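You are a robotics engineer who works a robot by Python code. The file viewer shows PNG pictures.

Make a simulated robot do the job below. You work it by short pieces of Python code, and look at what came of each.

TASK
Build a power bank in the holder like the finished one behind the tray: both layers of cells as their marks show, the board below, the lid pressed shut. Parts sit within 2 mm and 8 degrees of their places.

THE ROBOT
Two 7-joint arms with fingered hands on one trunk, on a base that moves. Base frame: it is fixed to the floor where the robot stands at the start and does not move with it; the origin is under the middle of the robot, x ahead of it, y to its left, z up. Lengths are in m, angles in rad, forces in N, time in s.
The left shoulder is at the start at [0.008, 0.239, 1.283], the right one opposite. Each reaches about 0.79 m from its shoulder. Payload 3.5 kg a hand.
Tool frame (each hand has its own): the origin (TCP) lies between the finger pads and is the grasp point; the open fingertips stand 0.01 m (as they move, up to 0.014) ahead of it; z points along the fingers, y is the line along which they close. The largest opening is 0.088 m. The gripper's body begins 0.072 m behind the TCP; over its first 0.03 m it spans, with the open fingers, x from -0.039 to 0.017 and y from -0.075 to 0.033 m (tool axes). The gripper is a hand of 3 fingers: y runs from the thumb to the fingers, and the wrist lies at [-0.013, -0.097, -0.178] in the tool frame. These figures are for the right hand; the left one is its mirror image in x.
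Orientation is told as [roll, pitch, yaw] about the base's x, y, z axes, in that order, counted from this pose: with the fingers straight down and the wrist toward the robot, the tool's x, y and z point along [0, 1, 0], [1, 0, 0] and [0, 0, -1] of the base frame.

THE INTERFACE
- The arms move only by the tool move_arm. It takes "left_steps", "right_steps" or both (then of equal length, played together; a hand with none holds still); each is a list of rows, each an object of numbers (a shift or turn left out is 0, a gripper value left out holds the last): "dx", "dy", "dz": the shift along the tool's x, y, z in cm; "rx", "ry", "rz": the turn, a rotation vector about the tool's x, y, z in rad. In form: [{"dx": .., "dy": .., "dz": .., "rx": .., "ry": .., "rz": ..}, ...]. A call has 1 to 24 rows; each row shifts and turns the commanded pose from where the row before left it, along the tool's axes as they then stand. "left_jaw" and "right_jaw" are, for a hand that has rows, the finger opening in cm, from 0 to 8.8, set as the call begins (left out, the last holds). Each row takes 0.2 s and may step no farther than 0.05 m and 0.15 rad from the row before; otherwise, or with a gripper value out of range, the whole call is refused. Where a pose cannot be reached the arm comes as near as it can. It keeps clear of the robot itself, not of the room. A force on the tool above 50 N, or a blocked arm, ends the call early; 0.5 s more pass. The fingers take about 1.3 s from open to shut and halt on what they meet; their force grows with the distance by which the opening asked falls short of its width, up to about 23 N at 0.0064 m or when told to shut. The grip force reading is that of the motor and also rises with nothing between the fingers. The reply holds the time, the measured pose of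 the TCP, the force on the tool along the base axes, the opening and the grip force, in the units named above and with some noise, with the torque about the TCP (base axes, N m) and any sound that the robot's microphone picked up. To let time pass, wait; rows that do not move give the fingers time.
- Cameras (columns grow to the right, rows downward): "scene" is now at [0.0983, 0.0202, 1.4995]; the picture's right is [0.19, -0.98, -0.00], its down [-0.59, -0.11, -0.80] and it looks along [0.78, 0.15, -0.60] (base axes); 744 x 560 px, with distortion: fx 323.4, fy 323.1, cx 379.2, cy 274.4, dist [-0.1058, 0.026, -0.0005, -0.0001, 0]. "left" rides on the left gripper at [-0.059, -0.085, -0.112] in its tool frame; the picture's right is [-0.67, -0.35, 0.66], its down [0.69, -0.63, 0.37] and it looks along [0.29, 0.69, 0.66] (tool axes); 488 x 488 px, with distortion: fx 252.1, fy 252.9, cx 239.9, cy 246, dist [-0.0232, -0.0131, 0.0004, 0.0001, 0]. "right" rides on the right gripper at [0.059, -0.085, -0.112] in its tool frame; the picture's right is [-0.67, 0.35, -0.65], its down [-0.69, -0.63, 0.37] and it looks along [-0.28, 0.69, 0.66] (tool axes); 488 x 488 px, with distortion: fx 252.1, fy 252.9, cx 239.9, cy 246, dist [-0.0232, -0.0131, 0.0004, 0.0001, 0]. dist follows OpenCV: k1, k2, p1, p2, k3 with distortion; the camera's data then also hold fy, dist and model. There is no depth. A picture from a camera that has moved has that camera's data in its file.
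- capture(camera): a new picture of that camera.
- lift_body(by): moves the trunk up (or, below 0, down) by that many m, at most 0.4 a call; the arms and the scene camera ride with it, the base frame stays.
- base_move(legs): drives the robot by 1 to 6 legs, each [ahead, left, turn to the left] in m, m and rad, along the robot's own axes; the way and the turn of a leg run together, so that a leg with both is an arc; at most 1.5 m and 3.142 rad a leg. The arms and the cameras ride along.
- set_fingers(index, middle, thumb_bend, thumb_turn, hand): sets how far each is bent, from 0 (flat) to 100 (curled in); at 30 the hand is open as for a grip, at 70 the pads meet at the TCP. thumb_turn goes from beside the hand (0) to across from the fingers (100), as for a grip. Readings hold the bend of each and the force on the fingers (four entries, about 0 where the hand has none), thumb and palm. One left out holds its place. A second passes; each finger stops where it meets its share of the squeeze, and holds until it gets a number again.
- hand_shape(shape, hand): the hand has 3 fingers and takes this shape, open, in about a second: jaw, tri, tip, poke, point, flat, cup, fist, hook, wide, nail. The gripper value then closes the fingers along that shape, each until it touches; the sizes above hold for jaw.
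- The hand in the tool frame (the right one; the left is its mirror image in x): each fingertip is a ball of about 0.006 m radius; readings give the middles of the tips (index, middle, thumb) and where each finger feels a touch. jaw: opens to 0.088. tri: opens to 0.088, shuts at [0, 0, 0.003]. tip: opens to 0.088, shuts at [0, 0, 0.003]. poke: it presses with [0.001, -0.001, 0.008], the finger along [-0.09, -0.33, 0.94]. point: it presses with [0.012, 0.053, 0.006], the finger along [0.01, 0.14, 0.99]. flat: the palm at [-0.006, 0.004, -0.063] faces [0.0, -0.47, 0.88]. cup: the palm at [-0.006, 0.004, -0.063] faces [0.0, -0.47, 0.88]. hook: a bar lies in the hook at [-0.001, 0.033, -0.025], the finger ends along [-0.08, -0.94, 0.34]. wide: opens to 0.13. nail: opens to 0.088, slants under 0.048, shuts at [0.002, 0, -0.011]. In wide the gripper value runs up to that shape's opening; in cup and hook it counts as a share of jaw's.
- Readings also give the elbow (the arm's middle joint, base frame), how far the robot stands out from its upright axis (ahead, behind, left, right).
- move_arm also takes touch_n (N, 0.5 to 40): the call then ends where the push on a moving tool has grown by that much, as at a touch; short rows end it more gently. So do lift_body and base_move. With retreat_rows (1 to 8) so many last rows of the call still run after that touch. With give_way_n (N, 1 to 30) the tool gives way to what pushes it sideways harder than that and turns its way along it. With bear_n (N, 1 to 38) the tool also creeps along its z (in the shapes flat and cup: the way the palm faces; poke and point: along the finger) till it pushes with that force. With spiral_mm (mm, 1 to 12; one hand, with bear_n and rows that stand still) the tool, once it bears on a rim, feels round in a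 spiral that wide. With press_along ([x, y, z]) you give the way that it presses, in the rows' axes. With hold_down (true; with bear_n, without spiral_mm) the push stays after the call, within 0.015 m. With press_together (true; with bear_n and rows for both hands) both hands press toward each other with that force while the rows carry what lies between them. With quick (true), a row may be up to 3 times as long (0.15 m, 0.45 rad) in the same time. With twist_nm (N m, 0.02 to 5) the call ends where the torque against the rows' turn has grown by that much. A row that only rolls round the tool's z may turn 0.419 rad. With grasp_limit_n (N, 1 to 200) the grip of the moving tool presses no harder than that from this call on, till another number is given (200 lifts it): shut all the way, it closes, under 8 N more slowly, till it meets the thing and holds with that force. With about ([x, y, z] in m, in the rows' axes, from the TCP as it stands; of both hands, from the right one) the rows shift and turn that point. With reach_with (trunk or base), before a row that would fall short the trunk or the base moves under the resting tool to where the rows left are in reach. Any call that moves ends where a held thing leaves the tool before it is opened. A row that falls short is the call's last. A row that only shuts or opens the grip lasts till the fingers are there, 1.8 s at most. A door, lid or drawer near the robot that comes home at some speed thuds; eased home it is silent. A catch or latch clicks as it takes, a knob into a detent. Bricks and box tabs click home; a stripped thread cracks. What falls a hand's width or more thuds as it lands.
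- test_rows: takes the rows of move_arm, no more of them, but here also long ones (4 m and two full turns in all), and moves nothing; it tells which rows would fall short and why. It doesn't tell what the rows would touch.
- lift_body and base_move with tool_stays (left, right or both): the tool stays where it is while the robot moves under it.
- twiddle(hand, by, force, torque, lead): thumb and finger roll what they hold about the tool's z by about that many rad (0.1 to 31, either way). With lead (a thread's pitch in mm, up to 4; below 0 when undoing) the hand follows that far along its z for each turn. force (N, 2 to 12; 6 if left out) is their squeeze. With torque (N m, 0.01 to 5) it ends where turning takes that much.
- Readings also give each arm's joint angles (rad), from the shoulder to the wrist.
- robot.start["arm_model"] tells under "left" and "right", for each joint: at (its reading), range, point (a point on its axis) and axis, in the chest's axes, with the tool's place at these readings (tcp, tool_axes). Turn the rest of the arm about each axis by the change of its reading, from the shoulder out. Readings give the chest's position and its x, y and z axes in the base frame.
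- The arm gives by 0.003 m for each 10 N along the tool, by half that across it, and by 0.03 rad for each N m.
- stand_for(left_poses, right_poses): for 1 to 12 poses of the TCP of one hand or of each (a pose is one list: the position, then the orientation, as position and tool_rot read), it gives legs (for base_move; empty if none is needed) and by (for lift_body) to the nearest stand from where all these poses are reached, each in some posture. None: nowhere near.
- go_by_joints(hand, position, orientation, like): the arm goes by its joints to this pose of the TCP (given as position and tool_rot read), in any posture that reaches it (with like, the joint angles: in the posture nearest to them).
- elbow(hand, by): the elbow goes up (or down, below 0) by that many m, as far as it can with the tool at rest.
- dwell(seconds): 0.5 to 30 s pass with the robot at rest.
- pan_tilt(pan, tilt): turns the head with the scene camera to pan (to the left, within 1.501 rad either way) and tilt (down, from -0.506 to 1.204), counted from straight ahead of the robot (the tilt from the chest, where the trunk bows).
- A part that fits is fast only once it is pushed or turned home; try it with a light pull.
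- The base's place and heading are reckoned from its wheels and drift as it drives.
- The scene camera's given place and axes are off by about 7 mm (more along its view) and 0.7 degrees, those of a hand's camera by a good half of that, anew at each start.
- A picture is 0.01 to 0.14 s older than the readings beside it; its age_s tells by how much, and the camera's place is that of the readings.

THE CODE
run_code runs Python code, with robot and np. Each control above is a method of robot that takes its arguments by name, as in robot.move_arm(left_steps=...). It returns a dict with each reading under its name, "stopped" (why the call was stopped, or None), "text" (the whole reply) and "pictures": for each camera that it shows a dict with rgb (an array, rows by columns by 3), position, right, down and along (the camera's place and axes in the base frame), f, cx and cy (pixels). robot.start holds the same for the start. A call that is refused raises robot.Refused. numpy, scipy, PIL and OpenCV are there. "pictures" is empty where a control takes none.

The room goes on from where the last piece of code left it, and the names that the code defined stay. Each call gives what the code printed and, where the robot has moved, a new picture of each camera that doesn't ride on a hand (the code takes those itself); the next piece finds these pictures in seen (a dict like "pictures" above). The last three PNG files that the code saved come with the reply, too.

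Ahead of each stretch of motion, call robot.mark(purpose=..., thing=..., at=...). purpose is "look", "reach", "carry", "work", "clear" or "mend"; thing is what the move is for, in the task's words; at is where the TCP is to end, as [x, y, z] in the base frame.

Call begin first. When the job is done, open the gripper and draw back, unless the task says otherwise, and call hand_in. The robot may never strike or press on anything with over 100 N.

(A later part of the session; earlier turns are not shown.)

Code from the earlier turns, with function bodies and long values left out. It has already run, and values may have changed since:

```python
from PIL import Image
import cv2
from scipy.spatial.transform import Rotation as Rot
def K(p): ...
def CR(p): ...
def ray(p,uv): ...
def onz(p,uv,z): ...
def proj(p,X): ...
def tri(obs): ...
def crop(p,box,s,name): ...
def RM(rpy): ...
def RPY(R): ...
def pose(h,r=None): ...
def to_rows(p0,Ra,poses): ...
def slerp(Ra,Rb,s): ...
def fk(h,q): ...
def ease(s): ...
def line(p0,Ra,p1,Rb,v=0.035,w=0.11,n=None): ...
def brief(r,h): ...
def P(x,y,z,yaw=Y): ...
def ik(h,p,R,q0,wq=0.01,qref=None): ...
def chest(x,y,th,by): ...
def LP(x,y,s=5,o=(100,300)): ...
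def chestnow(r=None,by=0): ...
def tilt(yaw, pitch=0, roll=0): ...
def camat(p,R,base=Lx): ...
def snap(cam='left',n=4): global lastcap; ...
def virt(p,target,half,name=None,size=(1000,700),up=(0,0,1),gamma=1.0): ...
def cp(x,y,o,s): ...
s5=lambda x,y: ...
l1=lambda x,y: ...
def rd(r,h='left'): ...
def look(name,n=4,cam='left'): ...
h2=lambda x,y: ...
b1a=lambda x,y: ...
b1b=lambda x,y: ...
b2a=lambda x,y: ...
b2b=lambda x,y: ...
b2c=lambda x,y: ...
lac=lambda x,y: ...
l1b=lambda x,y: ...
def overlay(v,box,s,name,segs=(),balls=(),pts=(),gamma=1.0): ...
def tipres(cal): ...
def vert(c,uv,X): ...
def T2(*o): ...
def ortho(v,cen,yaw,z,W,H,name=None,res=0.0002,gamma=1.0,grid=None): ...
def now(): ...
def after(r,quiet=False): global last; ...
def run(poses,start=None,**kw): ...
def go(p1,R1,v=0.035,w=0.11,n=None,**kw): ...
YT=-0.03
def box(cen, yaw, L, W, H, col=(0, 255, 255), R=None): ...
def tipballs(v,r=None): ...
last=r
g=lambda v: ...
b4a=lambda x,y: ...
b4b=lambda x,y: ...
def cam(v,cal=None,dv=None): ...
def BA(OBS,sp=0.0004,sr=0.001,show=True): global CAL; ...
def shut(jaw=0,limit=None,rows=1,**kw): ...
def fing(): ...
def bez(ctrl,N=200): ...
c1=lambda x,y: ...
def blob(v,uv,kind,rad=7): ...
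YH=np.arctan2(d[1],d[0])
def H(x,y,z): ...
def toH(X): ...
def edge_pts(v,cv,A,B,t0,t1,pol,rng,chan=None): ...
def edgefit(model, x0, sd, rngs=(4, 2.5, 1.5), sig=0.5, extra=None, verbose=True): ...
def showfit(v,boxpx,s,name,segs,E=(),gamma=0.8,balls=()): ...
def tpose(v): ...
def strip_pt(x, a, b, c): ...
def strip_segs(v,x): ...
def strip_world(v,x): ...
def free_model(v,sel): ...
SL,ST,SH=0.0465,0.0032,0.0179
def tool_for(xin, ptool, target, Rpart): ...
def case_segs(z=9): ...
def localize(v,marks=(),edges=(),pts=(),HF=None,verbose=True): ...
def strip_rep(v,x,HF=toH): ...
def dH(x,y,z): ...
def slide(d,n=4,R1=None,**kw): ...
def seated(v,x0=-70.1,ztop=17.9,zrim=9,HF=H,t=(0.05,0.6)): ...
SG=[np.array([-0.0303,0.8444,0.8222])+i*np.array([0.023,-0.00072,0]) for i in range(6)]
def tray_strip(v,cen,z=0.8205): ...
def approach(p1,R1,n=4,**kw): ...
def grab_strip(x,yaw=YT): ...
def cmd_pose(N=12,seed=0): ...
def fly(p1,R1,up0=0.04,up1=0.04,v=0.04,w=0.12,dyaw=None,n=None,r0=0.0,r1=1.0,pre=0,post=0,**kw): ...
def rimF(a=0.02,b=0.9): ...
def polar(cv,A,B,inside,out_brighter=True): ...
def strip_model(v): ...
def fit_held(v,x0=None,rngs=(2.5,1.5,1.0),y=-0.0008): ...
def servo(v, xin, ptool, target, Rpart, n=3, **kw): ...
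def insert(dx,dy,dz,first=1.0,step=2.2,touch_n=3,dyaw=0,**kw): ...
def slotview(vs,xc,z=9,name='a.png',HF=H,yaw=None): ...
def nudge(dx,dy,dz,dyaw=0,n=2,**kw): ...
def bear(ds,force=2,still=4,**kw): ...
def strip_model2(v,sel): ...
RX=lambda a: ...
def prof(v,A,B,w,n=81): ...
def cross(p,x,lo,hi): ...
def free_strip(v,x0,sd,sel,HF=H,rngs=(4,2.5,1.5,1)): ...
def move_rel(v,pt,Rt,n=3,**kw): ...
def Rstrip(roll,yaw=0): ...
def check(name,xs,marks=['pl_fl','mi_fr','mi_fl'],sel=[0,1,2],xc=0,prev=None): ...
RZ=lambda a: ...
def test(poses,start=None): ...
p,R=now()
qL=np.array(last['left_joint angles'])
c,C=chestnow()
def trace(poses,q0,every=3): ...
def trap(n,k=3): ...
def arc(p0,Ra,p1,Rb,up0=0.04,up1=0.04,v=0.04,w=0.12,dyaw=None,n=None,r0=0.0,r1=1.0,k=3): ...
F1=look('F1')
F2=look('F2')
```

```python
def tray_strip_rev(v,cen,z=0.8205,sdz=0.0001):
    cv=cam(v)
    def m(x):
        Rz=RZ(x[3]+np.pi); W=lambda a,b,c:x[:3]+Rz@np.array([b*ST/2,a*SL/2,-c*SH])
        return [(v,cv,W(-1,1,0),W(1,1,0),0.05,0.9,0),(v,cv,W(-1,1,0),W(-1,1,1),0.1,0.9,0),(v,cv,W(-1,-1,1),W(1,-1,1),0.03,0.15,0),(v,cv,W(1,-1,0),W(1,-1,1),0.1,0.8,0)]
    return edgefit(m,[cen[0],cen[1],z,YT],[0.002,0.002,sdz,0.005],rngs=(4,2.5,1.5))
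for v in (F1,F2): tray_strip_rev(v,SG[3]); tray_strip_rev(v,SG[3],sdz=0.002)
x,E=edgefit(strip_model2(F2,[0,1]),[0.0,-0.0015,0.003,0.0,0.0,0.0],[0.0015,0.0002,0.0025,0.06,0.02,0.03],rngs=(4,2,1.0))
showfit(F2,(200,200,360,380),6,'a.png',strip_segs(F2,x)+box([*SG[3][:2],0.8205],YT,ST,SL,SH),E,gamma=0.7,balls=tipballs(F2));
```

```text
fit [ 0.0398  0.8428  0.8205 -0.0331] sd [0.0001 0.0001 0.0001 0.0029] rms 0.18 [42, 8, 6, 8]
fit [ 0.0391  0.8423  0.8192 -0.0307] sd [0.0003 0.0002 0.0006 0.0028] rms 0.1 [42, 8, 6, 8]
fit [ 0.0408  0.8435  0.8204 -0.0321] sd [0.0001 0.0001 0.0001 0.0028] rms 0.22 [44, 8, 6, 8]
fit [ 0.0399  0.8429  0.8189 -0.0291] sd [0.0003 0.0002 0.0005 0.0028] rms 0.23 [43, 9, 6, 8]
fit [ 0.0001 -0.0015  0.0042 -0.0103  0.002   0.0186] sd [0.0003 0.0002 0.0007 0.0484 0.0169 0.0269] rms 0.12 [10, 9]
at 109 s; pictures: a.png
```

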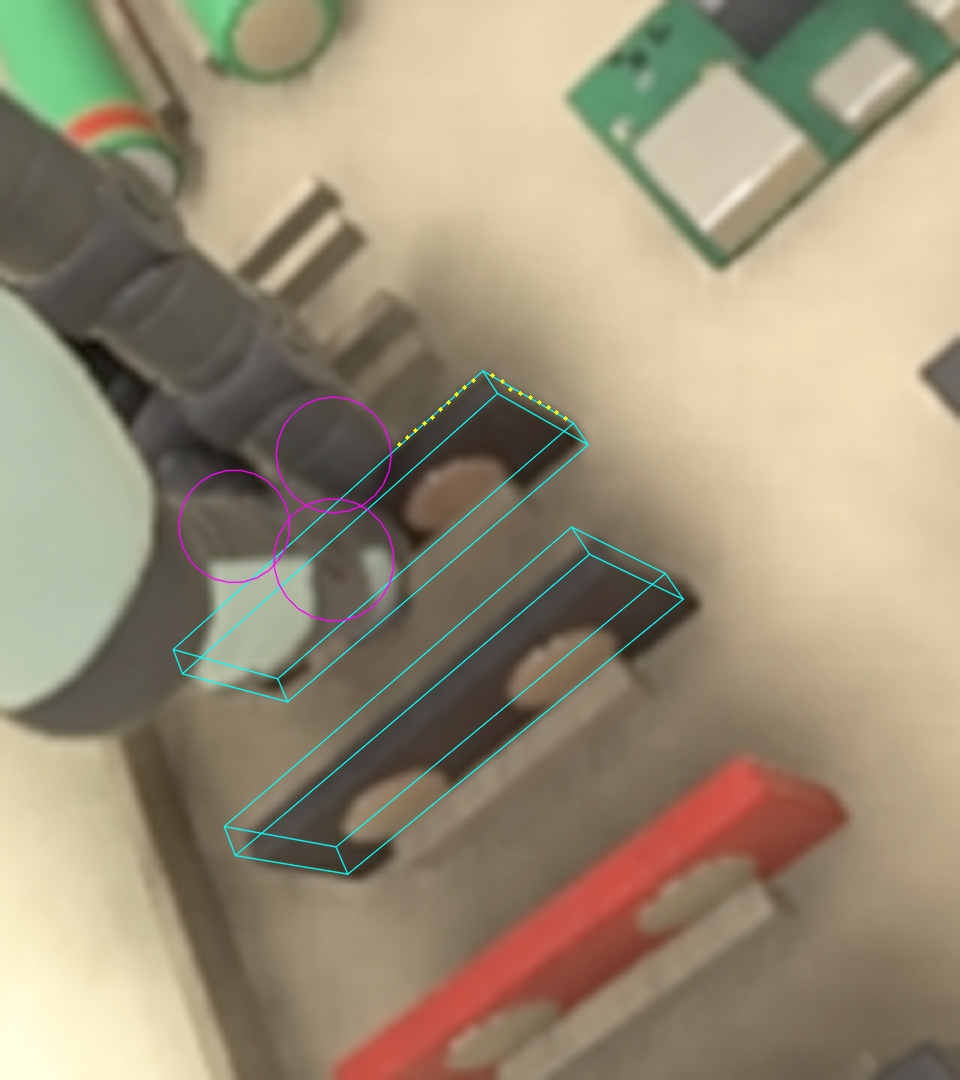

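```python
p,R=now()
run([(p,R),(p+[0.0002,0,-0.0012],R),(p+[0.0004,0,-0.0024],R),(p+[0.0004,0,-0.0036],R)],(p,R),left_jaw=0.7,touch_n=3)
shut(0,limit=14); fing()
F3=look('F3')
x,E=edgefit(strip_model2(F3,[0,1]),[0.0,-0.0012,0.001,0.0,0.0,0.0],[0.0015,0.0002,0.0025,0.06,0.02,0.03],rngs=(4,2,1.0))
showfit(F3,(200,200,330,335),7,'a.png',strip_segs(F3,x),E,gamma=0.7);
```

```text
t 110.6 stop: None p [0.015  0.8438 0.8194] rpy [-0.0026 -0.0015  3.1128] F [0.1, 0.1, 0.0] M [-0.01, 0.02, -0.02] w 0.0069 g 0.0 elb [-0.1233, 0.7056, 1.1059]
t 111.9 stop: None p [0.0146 0.8434 0.8196] rpy [-0.0024 -0.0019  3.1125] F [-1.4, -0.6, 0.7] M [-0.03, 0.02, 0.05] w 0.0007 g 14.2 elb [-0.1233, 0.7056, 1.1059]
   > left_mean force: [-0.53, 0.02, 0.62]
   > left_touch: [[-0.0082, 0.0009, 0.0026], [0.009, 0.0022, 0.0028], [-0.0008, -0.0018, 0.0022]]
tips [[-0.0092, 0.0041, 0.0024], [0.0077, 0.0049, 0.0027], [-0.001, -0.006, 0.0019]] ff [10.3, 4.8, 0.0, 0.0, 13.3, 0.1] q [0.545, 1.328, -0.813, 1.682, 1.902, -2.288, -2.688]
fit [-0.0011 -0.0012  0.0001 -0.0324 -0.0053  0.0057] sd [0.0003 0.0002 0.0006 0.054  0.0176 0.024 ] rms 0.15 [11, 9]
at 112 s; pictures: scene, a.png
```

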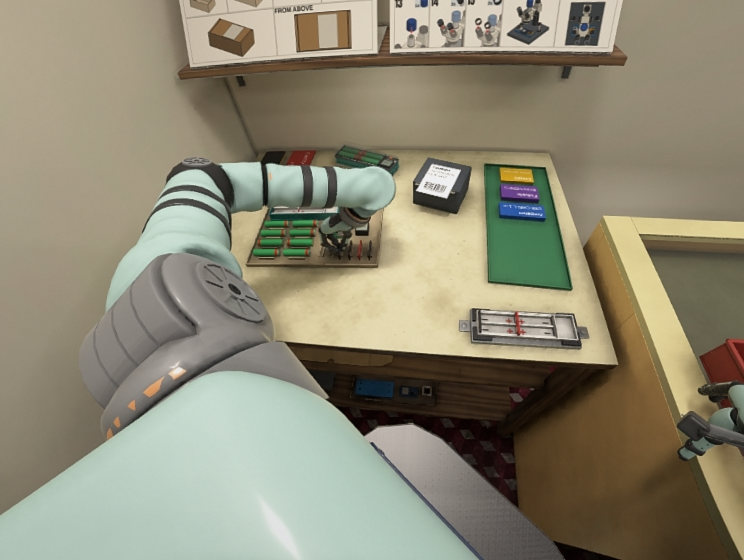

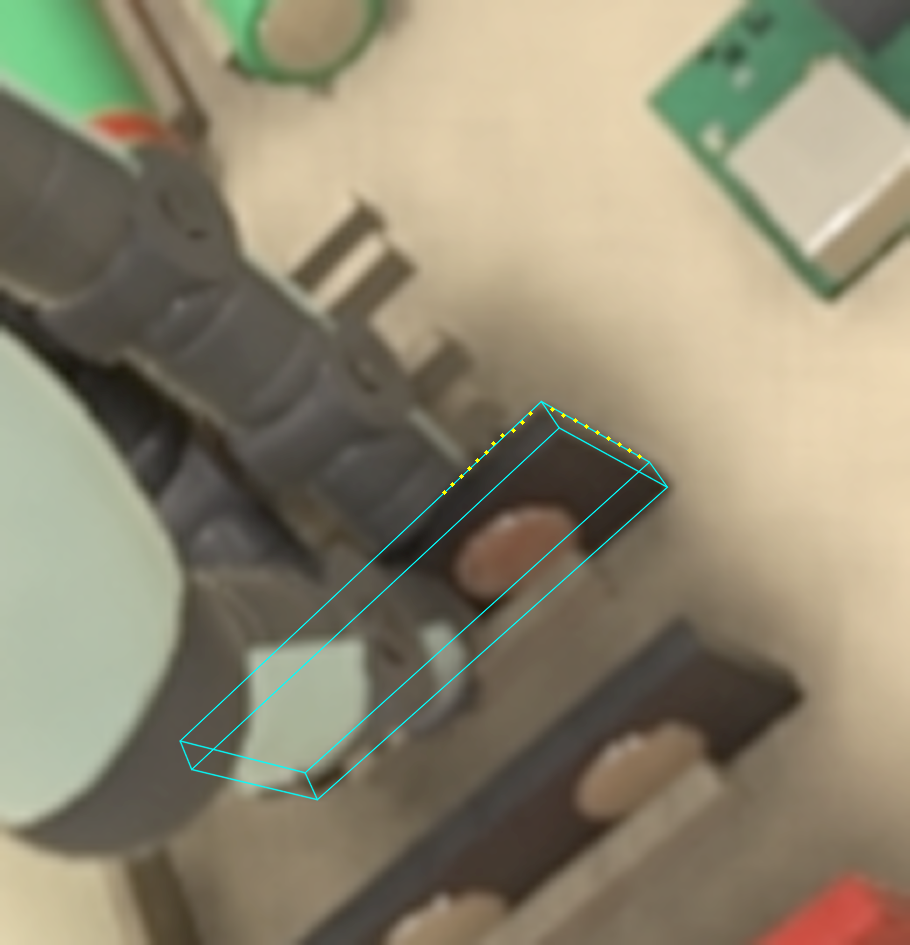

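```python
robot.mark(purpose="carry", thing="second black contact strip", at=H(70.1,0,19).tolist())
slide([0,0,0.016],n=2)
xs=np.array([-0.0008,-0.0012,0.0003,0.0,0.0,0.04])
pt,Rt=tool_for(xs,strip_pt(xs,-1,0,1),H(70.7,-22.2,16),Rstrip(0.08))
fly(pt,Rt,up0=0.07,up1=0.07,dyaw=np.pi-(YT-YH)+0.04,n=24); fing()
F4=look('F4',6)
showfit(F4,(200,170,380,390),5,'a.png',case_segs()+strip_segs(F4,xs),gamma=0.8);
```

```text
t 112.7 stop: None p [0.0162 0.8438 0.8349] rpy [-0.0025 -0.0008  3.1127] F [0.6, -0.8, -0.4] M [0.0, -0.01, 0.03] w 0.0003 g 14.0 elb [-0.1246, 0.7045, 1.1178]
   > left_touch: [[-0.0089, -0.0012, 0.0023], [0.0095, 0.0026, 0.0035], [-0.0007, -0.0027, 0.0018]]
t 118.5 stop: None p [0.4466 0.6368 0.8436] rpy [ 0.0765  0.0023 -0.0428] F [0.9, -0.6, -0.5] M [0.01, 0.03, -0.03] w 0.0008 g 13.4 elb [0.0765, 0.7217, 1.0778]
   > left_touch: [[-0.0019, 0.0023, 0.004], [0.0094, 0.0023, 0.0022], [0.0003, -0.0016, 0.0022]]
tips [[-0.0029, 0.0054, 0.0029], [0.0089, 0.0045, 0.0012], [0.0002, -0.0053, 0.0011]] ff [9.5, 2.5, 0.1, 0.0, 11.5, 0.0] q [1.096, 0.773, -1.241, 1.784, 1.087, -1.011, 0.759]
at 118 s; pictures: scene, a.png
```

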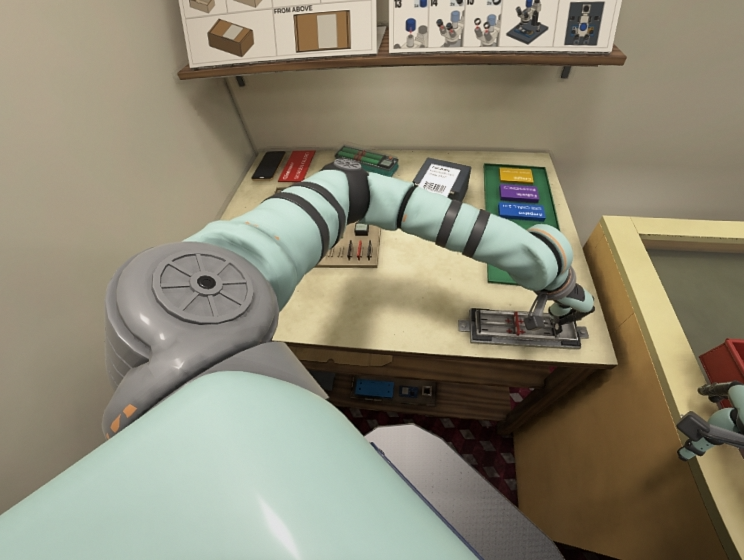

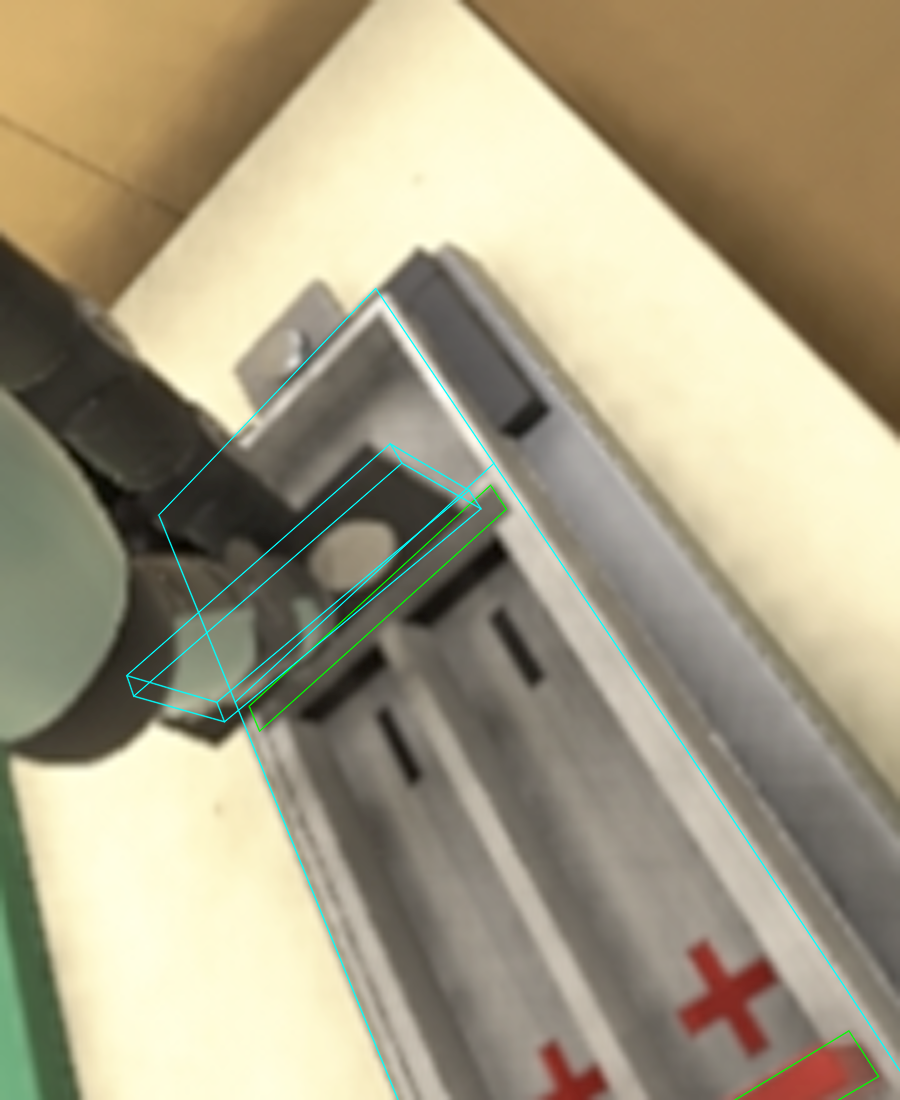

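```python
E0=localize(F4,['pl_fr','pl_br','mi_fr','mi_br'],[rimF(0.45,0.98),(H(111,-26.1,9),H(111,26.1,9),0.05,0.5,0)])
xs,E=edgefit(strip_model(F4),[0.001,-0.0012,0.0005,0.06,-0.05,0.0],[0.002,0.0001,0.0015,0.08,0.06,0.06],rngs=(4,2.5,1.5,1.0)); strip_rep(F4,xs)
showfit(F4,(225,240,320,335),10,'a.png',case_segs()+strip_segs(F4,xs),E+E0,gamma=0.6); slotview([F4],70.1,z=8.5,name='b.png')
```

```text
dv mm [-0.17 -0.03  1.91] [-0.0004 -0.0005  0.001 ] [[0.4, 0.6], [1.1, -0.1], [-0.4, -0.2], [-0.2, -0.6]] [102, 19]
fit [ 0.0012 -0.0012 -0.0008  0.0899 -0.0055 -0.0334] sd [0.0001 0.0001 0.0002 0.009  0.0118 0.0094] rms 0.14 [11, 10, 21, 3, 2]
bottom front [ 69.57 -20.95  16.19] bottom back [66.15 25.3  19.54] top mid [69.54  1.01 35.65]
at 118 s; pictures: a.png, b.png
```

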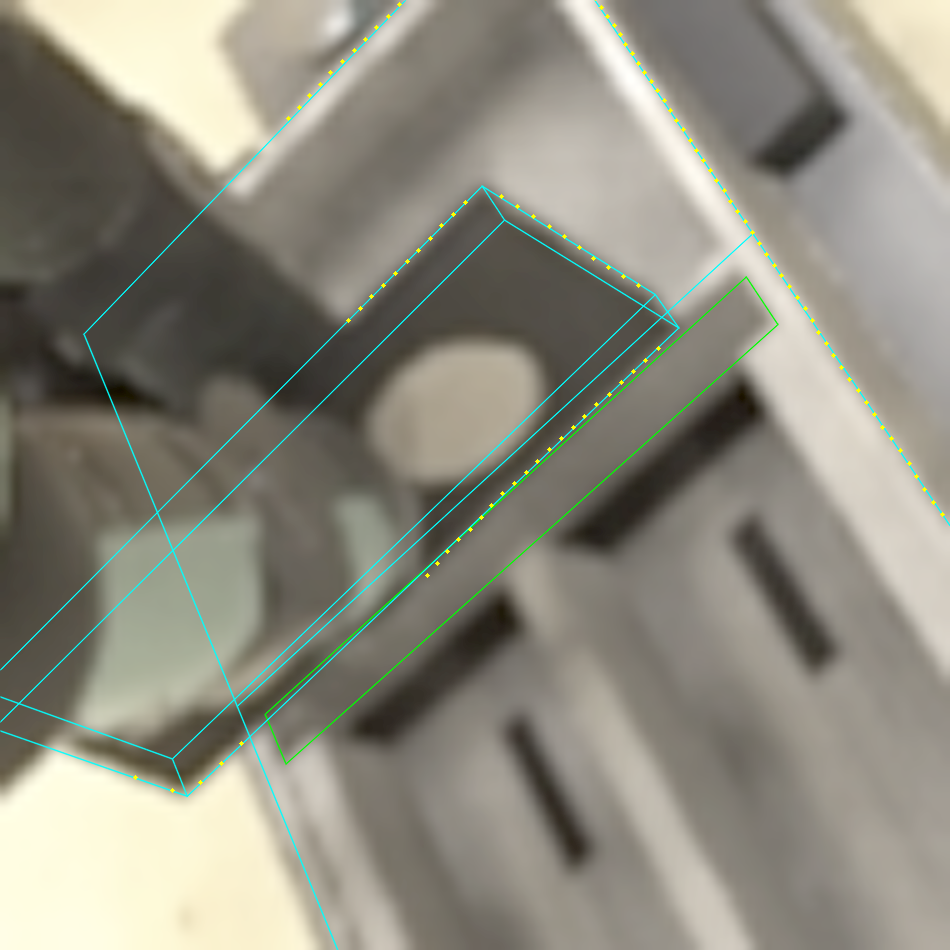

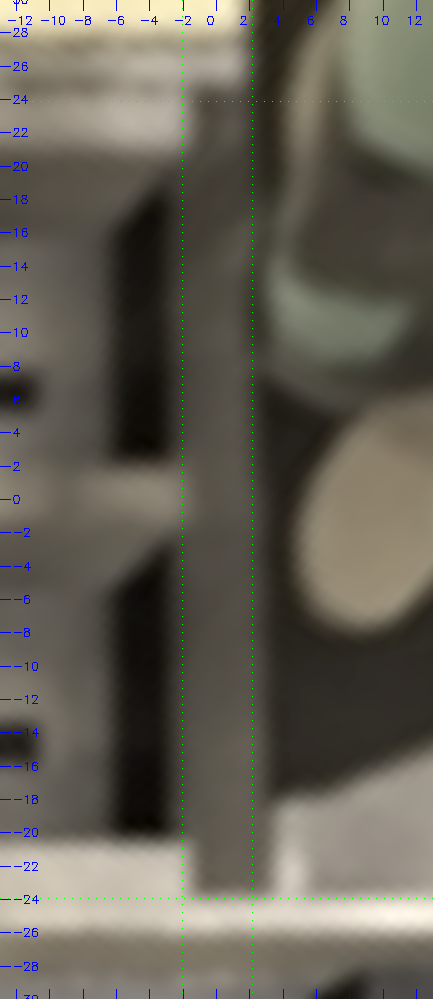

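```python
def check(name,xs,marks,sel=[0,1,2,3,4],xc=0,prev=None,edges=None):
    v=look(name,6); localize(v,marks,edges or [rimF(0.05,0.95)])
    x,E=edgefit(strip_model2(v,sel),[xs[0],-0.0012,*xs[2:]],[0.001,0.0001,0.001,0.04,0.03,0.03],rngs=(2.5,1.5,1.0)); strip_rep(v,x)
    slotview(([prev] if prev else [])+[v],xc,z=8.5); return v,x
MR=['pl_fr','pl_br','mi_fr','mi_br']; ER=[rimF(0.45,0.98),(H(111,-26.1,9),H(111,26.1,9),0.05,0.45,0)]
servo(F4,xs,strip_pt(xs,-1,0,1),H(70.8,-22.2,10.3),Rstrip(0.08),n=4)
F5,xs=check('F5',xs,MR,xc=70.1,prev=F4,edges=ER)
```

```text
t 119.5 stop: None p [0.4479 0.6366 0.839 ] rpy [ 0.0905 -0.0899 -0.1243] F [-0.5, 0.3, -0.1] M [0.0, 0.0, 0.01] w 0.0009 g 14.0 elb [0.0624, 0.7207, 1.0694]
   > left_touch: [[-0.0006, 0.0012, 0.0024], [0.0082, 0.0027, 0.0019], [0.0013, -0.0023, 0.0017]]
dv mm [ 0.6  -0.26  0.17] [ 0.0005 -0.0005  0.0014] [[-0.1, 0.1], [0.0, -0.7], [-0.0, 0.6], [-0.3, 0.3]] [101, 13]
fit [ 0.0015 -0.0012 -0.0008  0.0957 -0.0038 -0.0963] sd [0.0001 0.0001 0.0002 0.0096 0.0115 0.0098] rms 0.11 [8, 10, 21, 3, 2]
bottom front [ 73.02 -20.47   9.43] bottom back [70.07 25.78 13.25] top mid [71.58  1.18 29.18]
at 119 s; pictures: scene, a.png
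```

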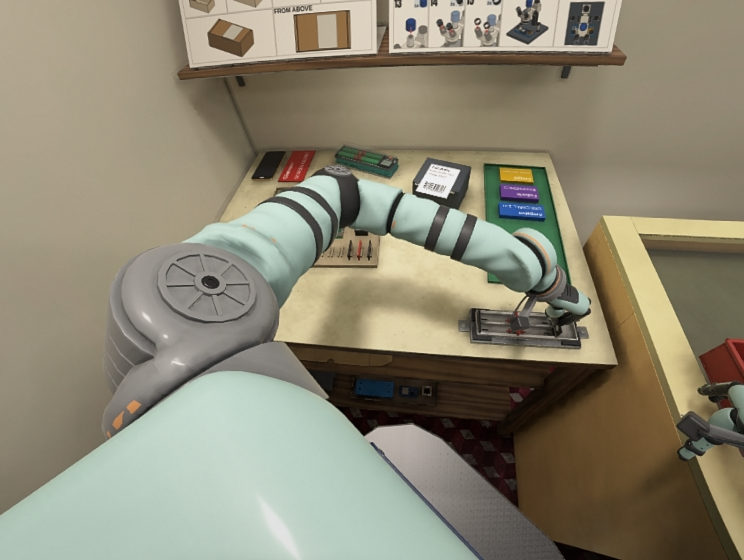

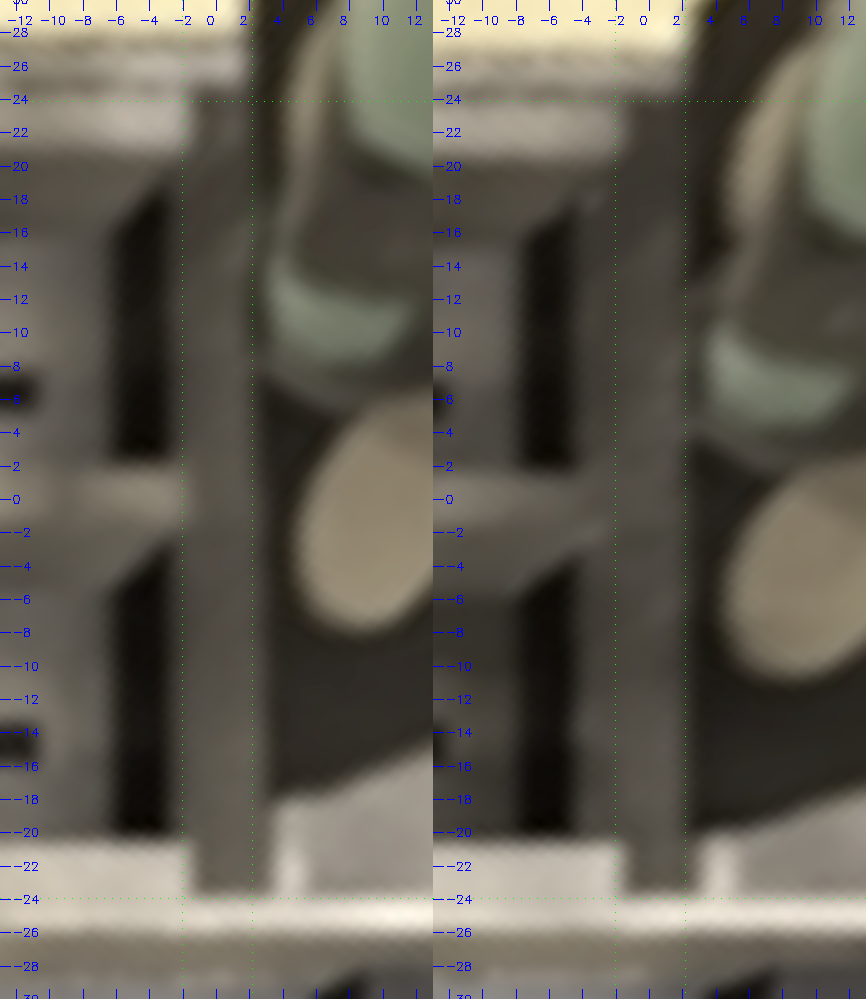

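```python
servo(F5,xs,strip_pt(xs,-1,0,1),H(70.8,-22.0,10.3),Rstrip(0.08),n=2); fing()
F6,xs=check('F6',xs,MR,xc=70.1,prev=F5,edges=ER)
```

```text
t 120.1 stop: None p [0.4472 0.6347 0.8402] rpy [ 0.0885 -0.0904 -0.1891] F [0.4, 0.4, -0.3] M [0.01, 0.02, -0.02] w 0.0 g 14.5 elb [0.0636, 0.7237, 1.075]
   > left_touch: [[-0.008, -0.001, 0.0017], [0.0107, 0.0027, 0.0028], [-0.0003, -0.003, 0.0022]]
tips [[-0.0089, 0.0017, 0.0033], [0.0081, 0.0053, 0.0036], [0.001, -0.0071, 0.002]] ff [7.7, 5.3, 0.0, 0.0, 12.5, 0.0] q [1.063, 0.813, -1.251, 1.782, 1.075, -0.799, 0.522]
dv mm [ 1.98  0.11 -0.4 ] [ 0.0002 -0.0002  0.0006] [[-0.6, 0.1], [-0.8, -0.2], [0.6, 1.3], [1.1, 2.6]] [99, 10]
fit [ 0.0012 -0.0012  0.0003  0.121   0.0067  0.0527] sd [0.0002 0.0001 0.001  0.0392 0.0226 0.0192] rms 0.49 [0, 11, 16, 3, 1]
bottom front [ 68.75 -21.66   8.63] bottom back [75.73 24.09 13.11] top mid [72.6  -0.58 28.67]
at 120 s; pictures: scene, a.png
```

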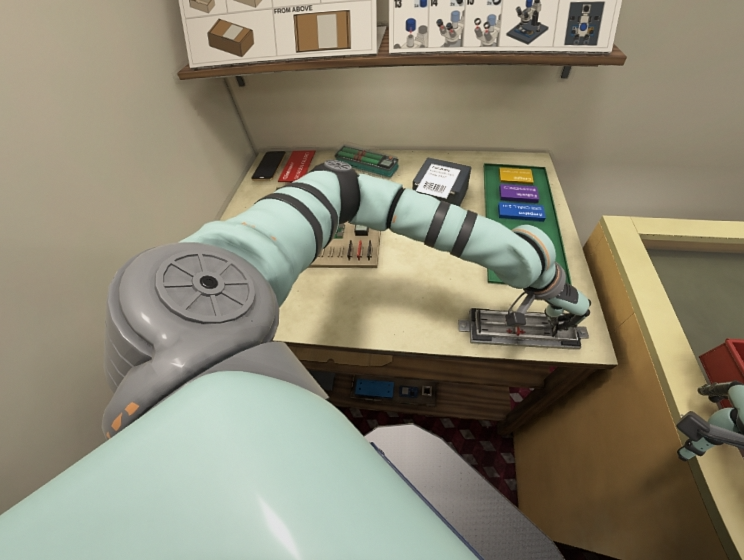

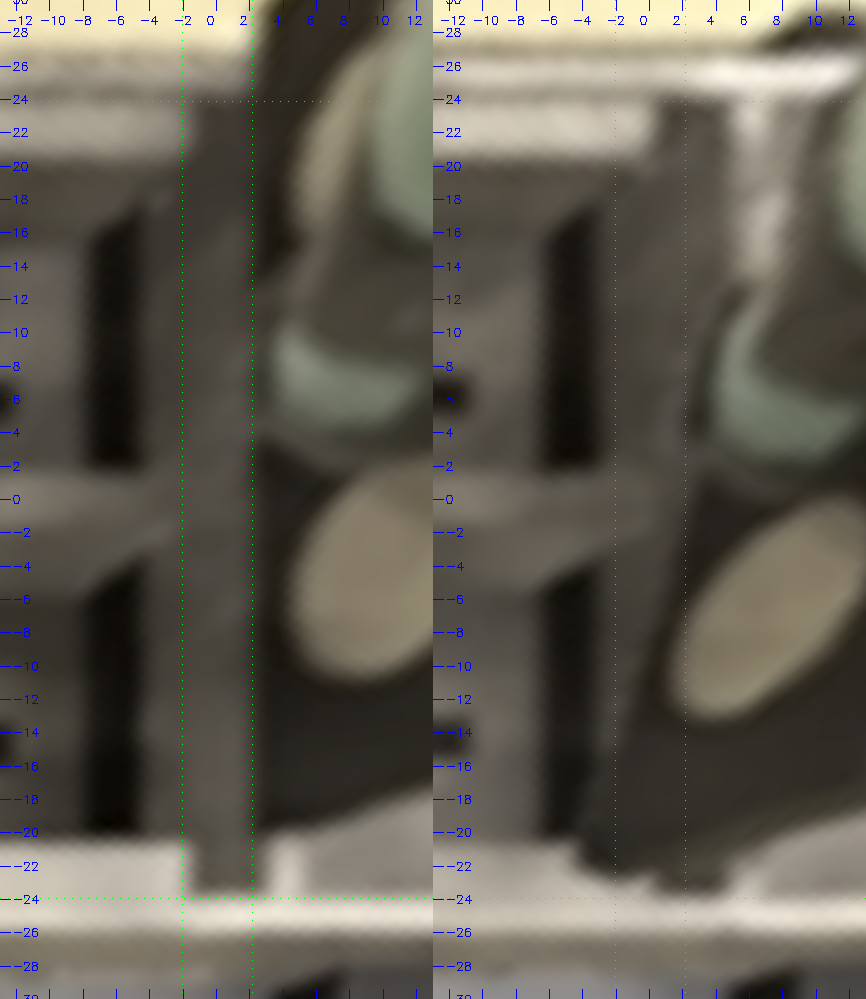

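```python
p,R=now()
run([(p+[0,0,0.002],RZ(0.04)@R)]*4,(p,R),grasp_limit_n=8); fing()
F7=look('F7',6)
r=robot.dwell(seconds=0.5); after(r); fing()
F8=look('F8',6)
a=overlay(F7,(225,240,320,335),6,None,gamma=0.6);b=overlay(F8,(225,240,320,335),6,None,gamma=0.6)
Image.fromarray(np.hstack([a,b])).save('a.png')
```

```text
t 121.0 stop: None p [0.448  0.6343 0.8426] rpy [ 0.0842 -0.0889 -0.1435] F [0.1, 0.0, -0.8] M [-0.02, -0.01, 0.03] w 0.0013 g 8.6 elb [0.0622, 0.7247, 1.0709]
   > left_mean force: [0.24, -0.12, -0.1]
   > left_touch: [[-0.0048, 0.0008, 0.0022], [0.0101, 0.0029, 0.0031], [0.0008, -0.0018, 0.0023]]
tips [[-0.005, 0.004, 0.0033], [0.0081, 0.0053, 0.0036], [0.0015, -0.0053, 0.0023]] ff [5.4, 2.7, 0.0, 0.0, 8.1, 0.0] q [1.052, 0.806, -1.234, 1.796, 1.038, -0.845, 0.602]
t 121.5 stop: None p [0.448  0.6344 0.8426] rpy [ 0.0843 -0.0888 -0.1437] F [0.5, -0.3, -0.4] M [-0.01, -0.02, -0.02] w 0.0005 g 7.8 elb [0.0622, 0.7247, 1.0709]
   > left_mean force: [0.1, -0.19, -0.1]
   > left_touch: [[-0.0038, 0.0013, 0.003], [0.0092, 0.0028, 0.0031], [0.0001, -0.0017, 0.0021]]
tips [[-0.005, 0.004, 0.0033], [0.0081, 0.0053, 0.0036], [0.0015, -0.0053, 0.0023]] ff [5.1, 2.1, 0.1, 0.0, 7.1, 0.0] q [1.052, 0.806, -1.234, 1.796, 1.038, -0.845, 0.602]
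at 122 s; pictures: scene, a.png
```

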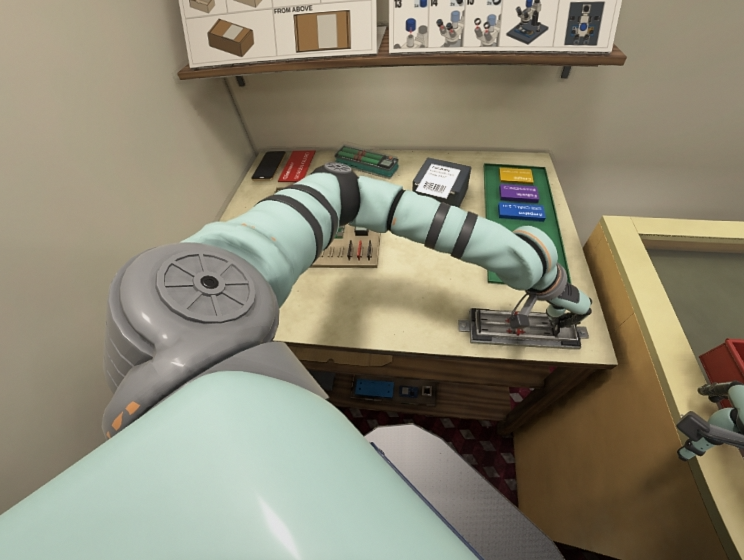

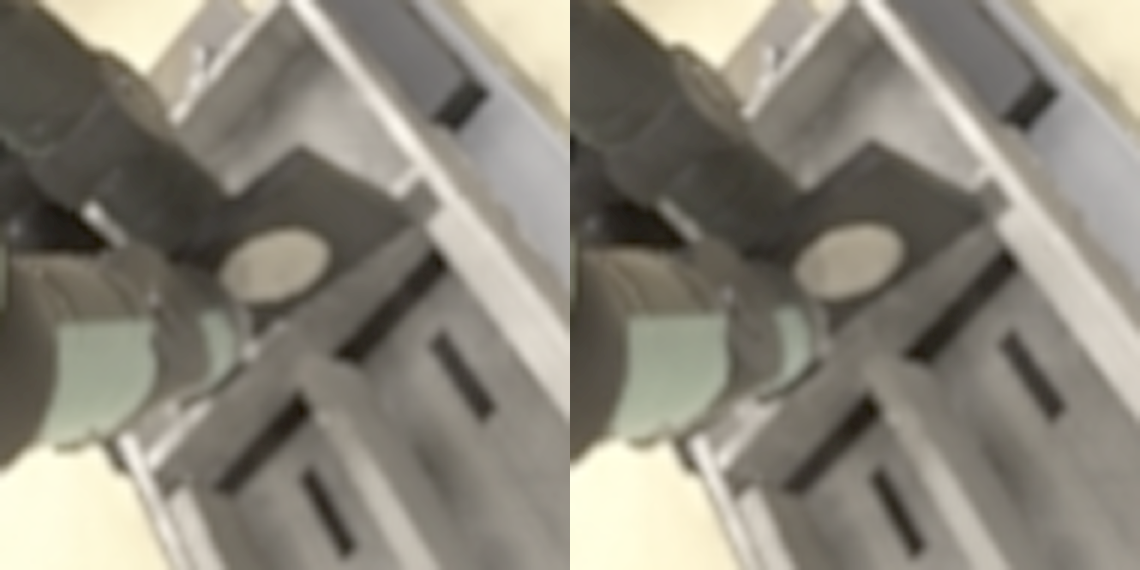

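```python
def patch_obs(v,ref,X,size,search=0.003,yaw=None,res=0.00015):
    yaw=YH if yaw is None else yaw; X=np.array(X); w,h=size if np.ndim(size) else (size,size)
    def prep(im):
        g=np.log(im.astype(np.float32)+20); return g-cv2.GaussianBlur(g,(0,0),0.003/res)
    m=0.004
    A=prep(ortho(ref,X[:2],yaw,X[2],w+2*m,h+2*m,res=res)); k=int(round(m/res)); A=A[k:-k,k:-k]
    B=prep(ortho(v,X[:2],yaw,X[2],w+2*m+2*search,h+2*m+2*search,res=res))[k:-k,k:-k]
    cc=cv2.matchTemplate(B,A,cv2.TM_CCOEFF_NORMED); j,i=np.unravel_index(cc.argmax(),cc.shape)
    if not(0<i<cc.shape[1]-1 and 0<j<cc.shape[0]-1): return None,0
    di=0.5*(cc[j,i-1]-cc[j,i+1])/(cc[j,i-1]-2*cc[j,i]+cc[j,i+1]); dj=0.5*(cc[j-1,i]-cc[j+1,i])/(cc[j-1,i]-2*cc[j,i]+cc[j+1,i])
    sh=np.array([(i+di-(cc.shape[1]-1)/2),-(j+dj-(cc.shape[0]-1)/2),0])*res
    return proj(cam(v),X+RZ(yaw)@sh)[0],float(cc.max())
def register(v,ref,patches,edges=(),minscore=0.6,search=0.003):
    v['dv']=np.zeros(6); pts=[];sc=[]
    for X,size in patches:
        u,s=patch_obs(v,ref,X,size,search); sc.append(round(s,2))
        if s>minscore: pts.append((np.array(X),u))
    print('scores',sc); return localize(v,(),edges,pts)
PR=[(H(58.3,-11,0),(0.014,0.007)),(H(58.3,11,0),(0.014,0.006)),(H(11.7,-11,0),0.012),(H(109,-24,9.2),0.010),(H(66,-23,8.6),(0.007,0.008))]
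E0=register(F8,F5,PR,ER)
xs,E=edgefit(strip_model2(F8,[0,1,2]),[0.0,-0.0012,0.0,0.12,0.0,0.1],[0.002,0.0001,0.0015,0.08,0.06,0.08],rngs=(4,2.5,1.5,1.0)); strip_rep(F8,xs)
showfit(F8,(225,240,320,335),10,'a.png',case_segs()+strip_segs(F8,xs),E+E0,gamma=0.55); slotview([F5,F8],70.1,z=8.5,name='b.png')
```

```text
scores [0.99, 1.0, 0.99, 0.98, 0.99]
dv mm [ 0.11  0.46 -0.34] [ 0.0004 -0.0002  0.0002] [[-0.0, -0.0], [-0.0, 0.0], [-0.1, -0.0], [0.1, -0.0], [0.1, 0.4]] [99, 13]
fit [ 0.0016 -0.0012 -0.0001  0.0467 -0.026   0.1146] sd [0.0002 0.0001 0.0004 0.009  0.0219 0.0194] rms 0.1 [8, 10, 20]
bottom front [ 68.37 -22.03  12.17] bottom back [76.23 23.7  15.21] top mid [71.5  -0.22 31.55]
at 122 s; pictures: a.png, b.png
```

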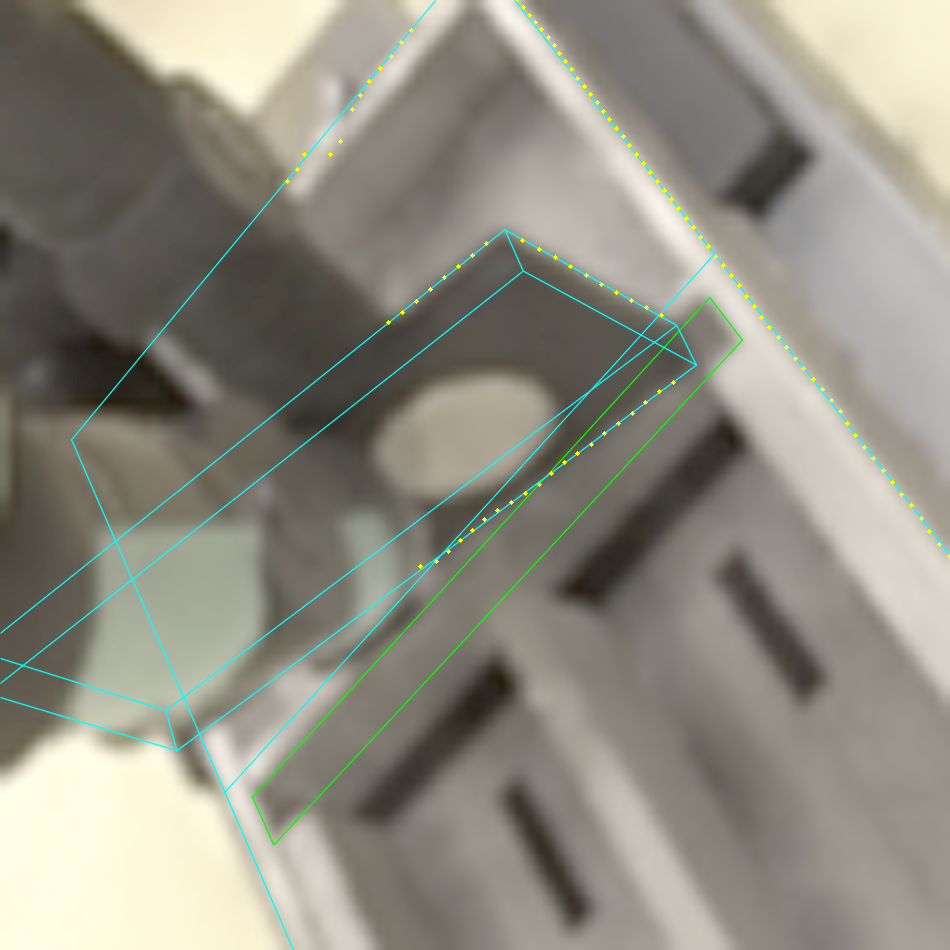

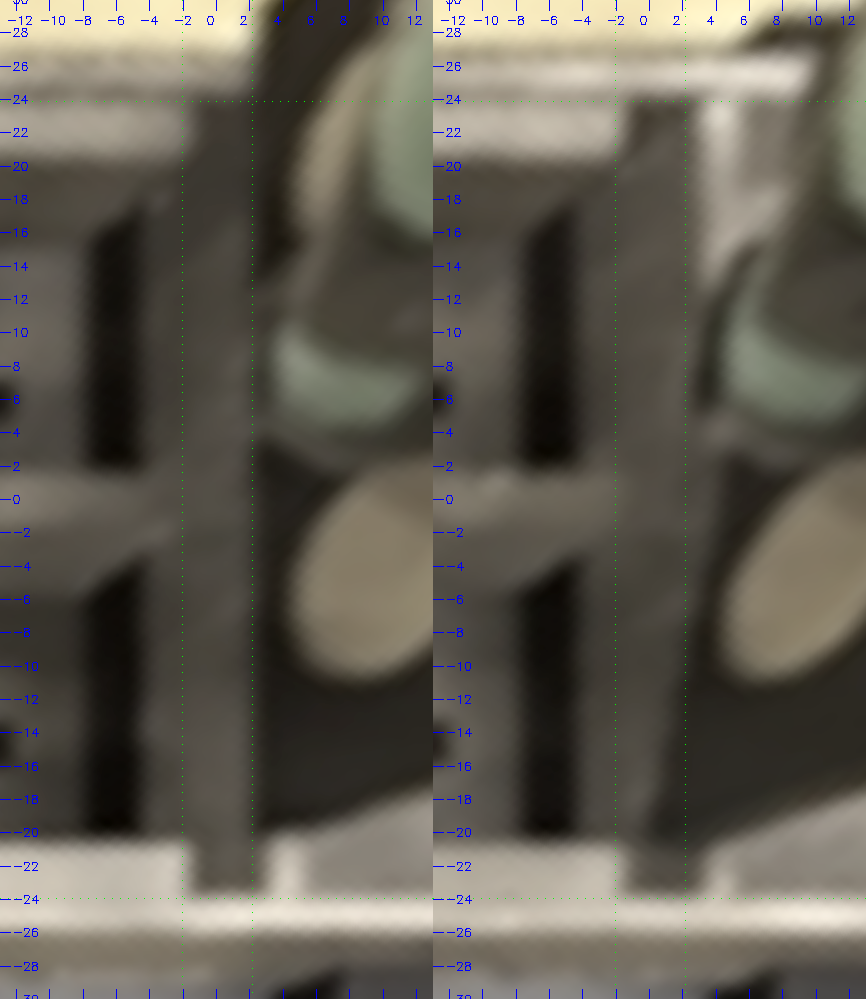

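```python
def check(name,xs,ref,patches,sel=[0,1,2,3,4],xc=0,prev=None,edges=(),z=8.5):
    v=look(name,5); register(v,ref,patches,edges)
    x,E=edgefit(strip_model2(v,sel),[xs[0],-0.0012,*xs[2:]],[0.001,0.0001,0.001,0.05,0.03,0.05],rngs=(3,1.5,1.0)); strip_rep(v,x)
    slotview(([prev] if prev else [])+[v],xc,z=z); return v,x
servo(F8,xs,strip_pt(xs,-1,0,1),H(70.8,-22.0,10.3),Rstrip(0.08),n=4); fing()
F9,xs=check('F9',xs,F5,PR,xc=70.1,prev=F8,edges=ER)
```

```text
t 122.5 stop: None p [0.4461 0.6357 0.8428] rpy [ 0.1042 -0.05    0.0267] F [-0.7, -0.5, -0.7] M [-0.01, -0.02, 0.01] w 0.0008 g 8.1 elb [0.0699, 0.7185, 1.0599]
   > left_touch: [[-0.0052, 0.0009, 0.0028], [0.0087, 0.0016, 0.0028], [0.0004, -0.002, 0.0022]]
tips [[-0.005, 0.004, 0.0033], [0.0081, 0.0053, 0.0036], [0.0004, -0.0066, 0.0024]] ff [5.5, 1.7, 0.0, 0.1, 7.3, 0.1] q [1.023, 0.757, -1.196, 1.831, 0.93, -1.059, 0.888]
scores [0.98, 0.98, 0.89, 0.85, 0.92]
dv mm [ 1.11 -0.27 -1.56] [ 0.0004 -0.0009  0.0005] [[-0.2, 0.1], [-0.1, -0.0], [0.0, -0.2], [0.2, 0.1], [0.4, 1.0]] [105, 17]
fit [ 0.0012 -0.0012  0.0001  0.0493 -0.0406  0.0769] sd [0.0001 0.0001 0.0003 0.0087 0.0125 0.009 ] rms 0.14 [9, 10, 19, 3, 2]
bottom front [ 70.99 -22.35  11.  ] bottom back [69.31 24.02 14.05] top mid [70.28 -0.34 30.39]
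at 123 s; pictures: scene, a.png
```

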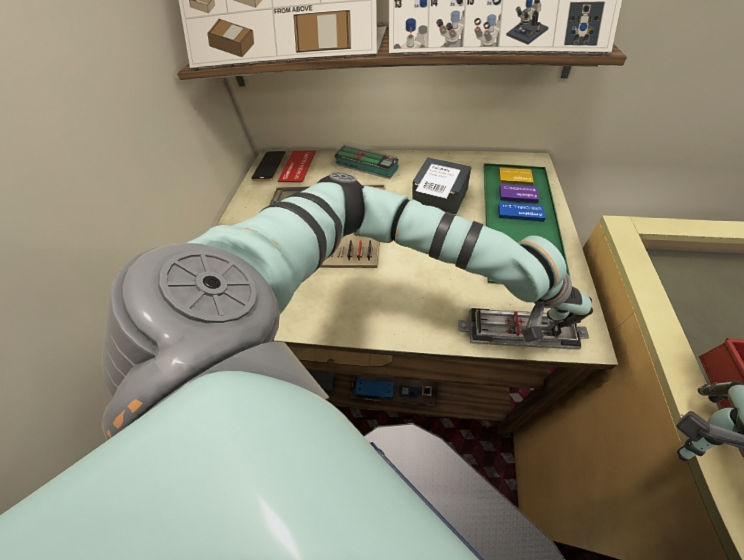

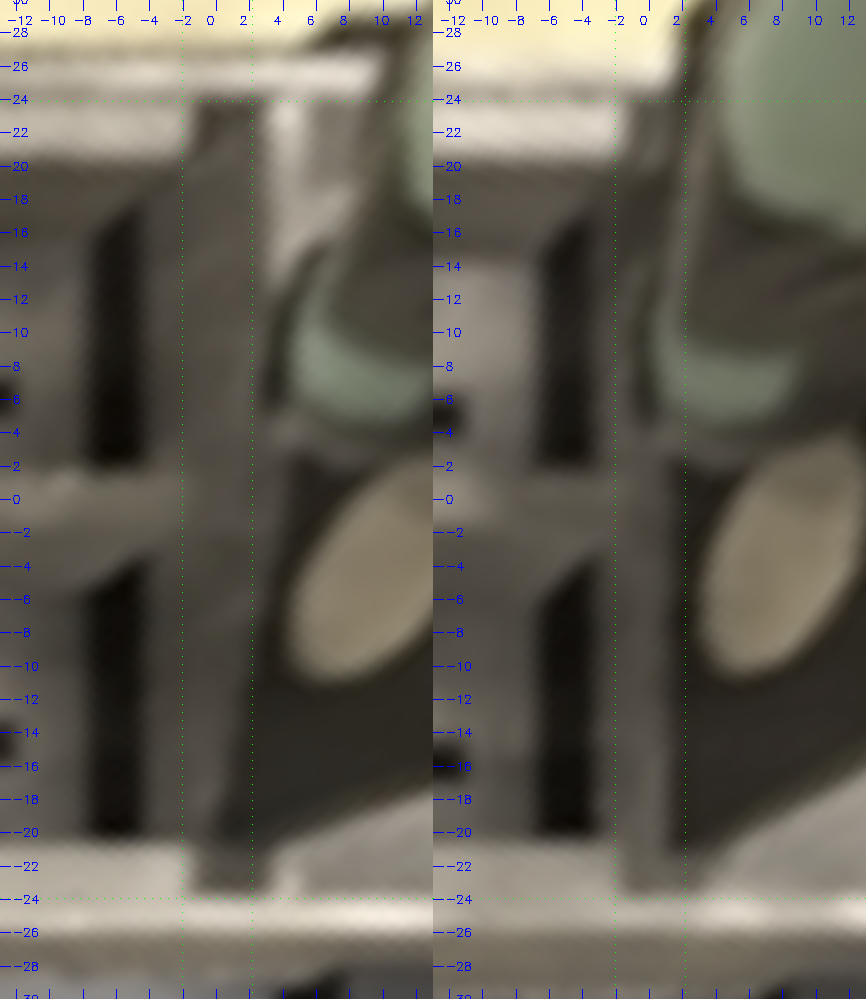

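```python
def front_in(v,xs,xc,HF=H,zr=0,y=-22.2,roll=0.075,depth=5.8):
    p,R=tpose(v); pt,Rt=tool_for(xs,strip_pt(xs,-1,0,1),HF(xc,y,10.3+zr),Rstrip(roll))
    n=int(np.ceil((10.3-depth)/1.2))
    return run([(pt,Rt)]+[(pt+dH(0,0,-(10.3-depth)*i/n),Rt) for i in range(1,n+1)],(p,R),touch_n=2.5)
front_in(F9,xs,70.8); fing()
F10,xs=check('F10',xs,F5,PR,xc=70.1,prev=F9,edges=ER)
```

```text
t 123.9 stop: None p [0.4466 0.6354 0.8371] rpy [ 0.1136 -0.0583 -0.0081] F [-0.2, 0.6, -0.5] M [0.0, 0.0, -0.02] w 0.0009 g 8.0 elb [0.0688, 0.7164, 1.0594]
   > left_touch: [[-0.0046, 0.0016, 0.0024], [0.0091, 0.0018, 0.0026], [-0.001, -0.0024, 0.002]]
tips [[-0.005, 0.004, 0.0033], [0.0081, 0.0053, 0.0036], [0.0004, -0.0066, 0.0024]] ff [5.6, 1.8, 0.1, 0.0, 7.2, 0.0] q [1.019, 0.759, -1.204, 1.82, 0.923, -1.023, 0.841]
scores [0.98, 0.99, 0.88, 0.92, 0.91]
dv mm [ 0.54 -0.27 -0.34] [ 0.0002 -0.0005  0.0011] [[-0.1, 0.1], [-0.0, 0.1], [0.0, -0.2], [0.2, 0.0], [-0.0, 0.1]] [105, 17]
fit [ 0.0013 -0.0012  0.0007  0.0248 -0.0516  0.0545] sd [0.0001 0.0001 0.0003 0.0091 0.0116 0.0081] rms 0.25 [9, 10, 19, 3, 2]
bottom front [ 71.37 -22.43   5.94] bottom back [70.23 23.96  8.94] top mid [70.31 -0.4  25.3 ]
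at 124 s; pictures: scene, a.png
```

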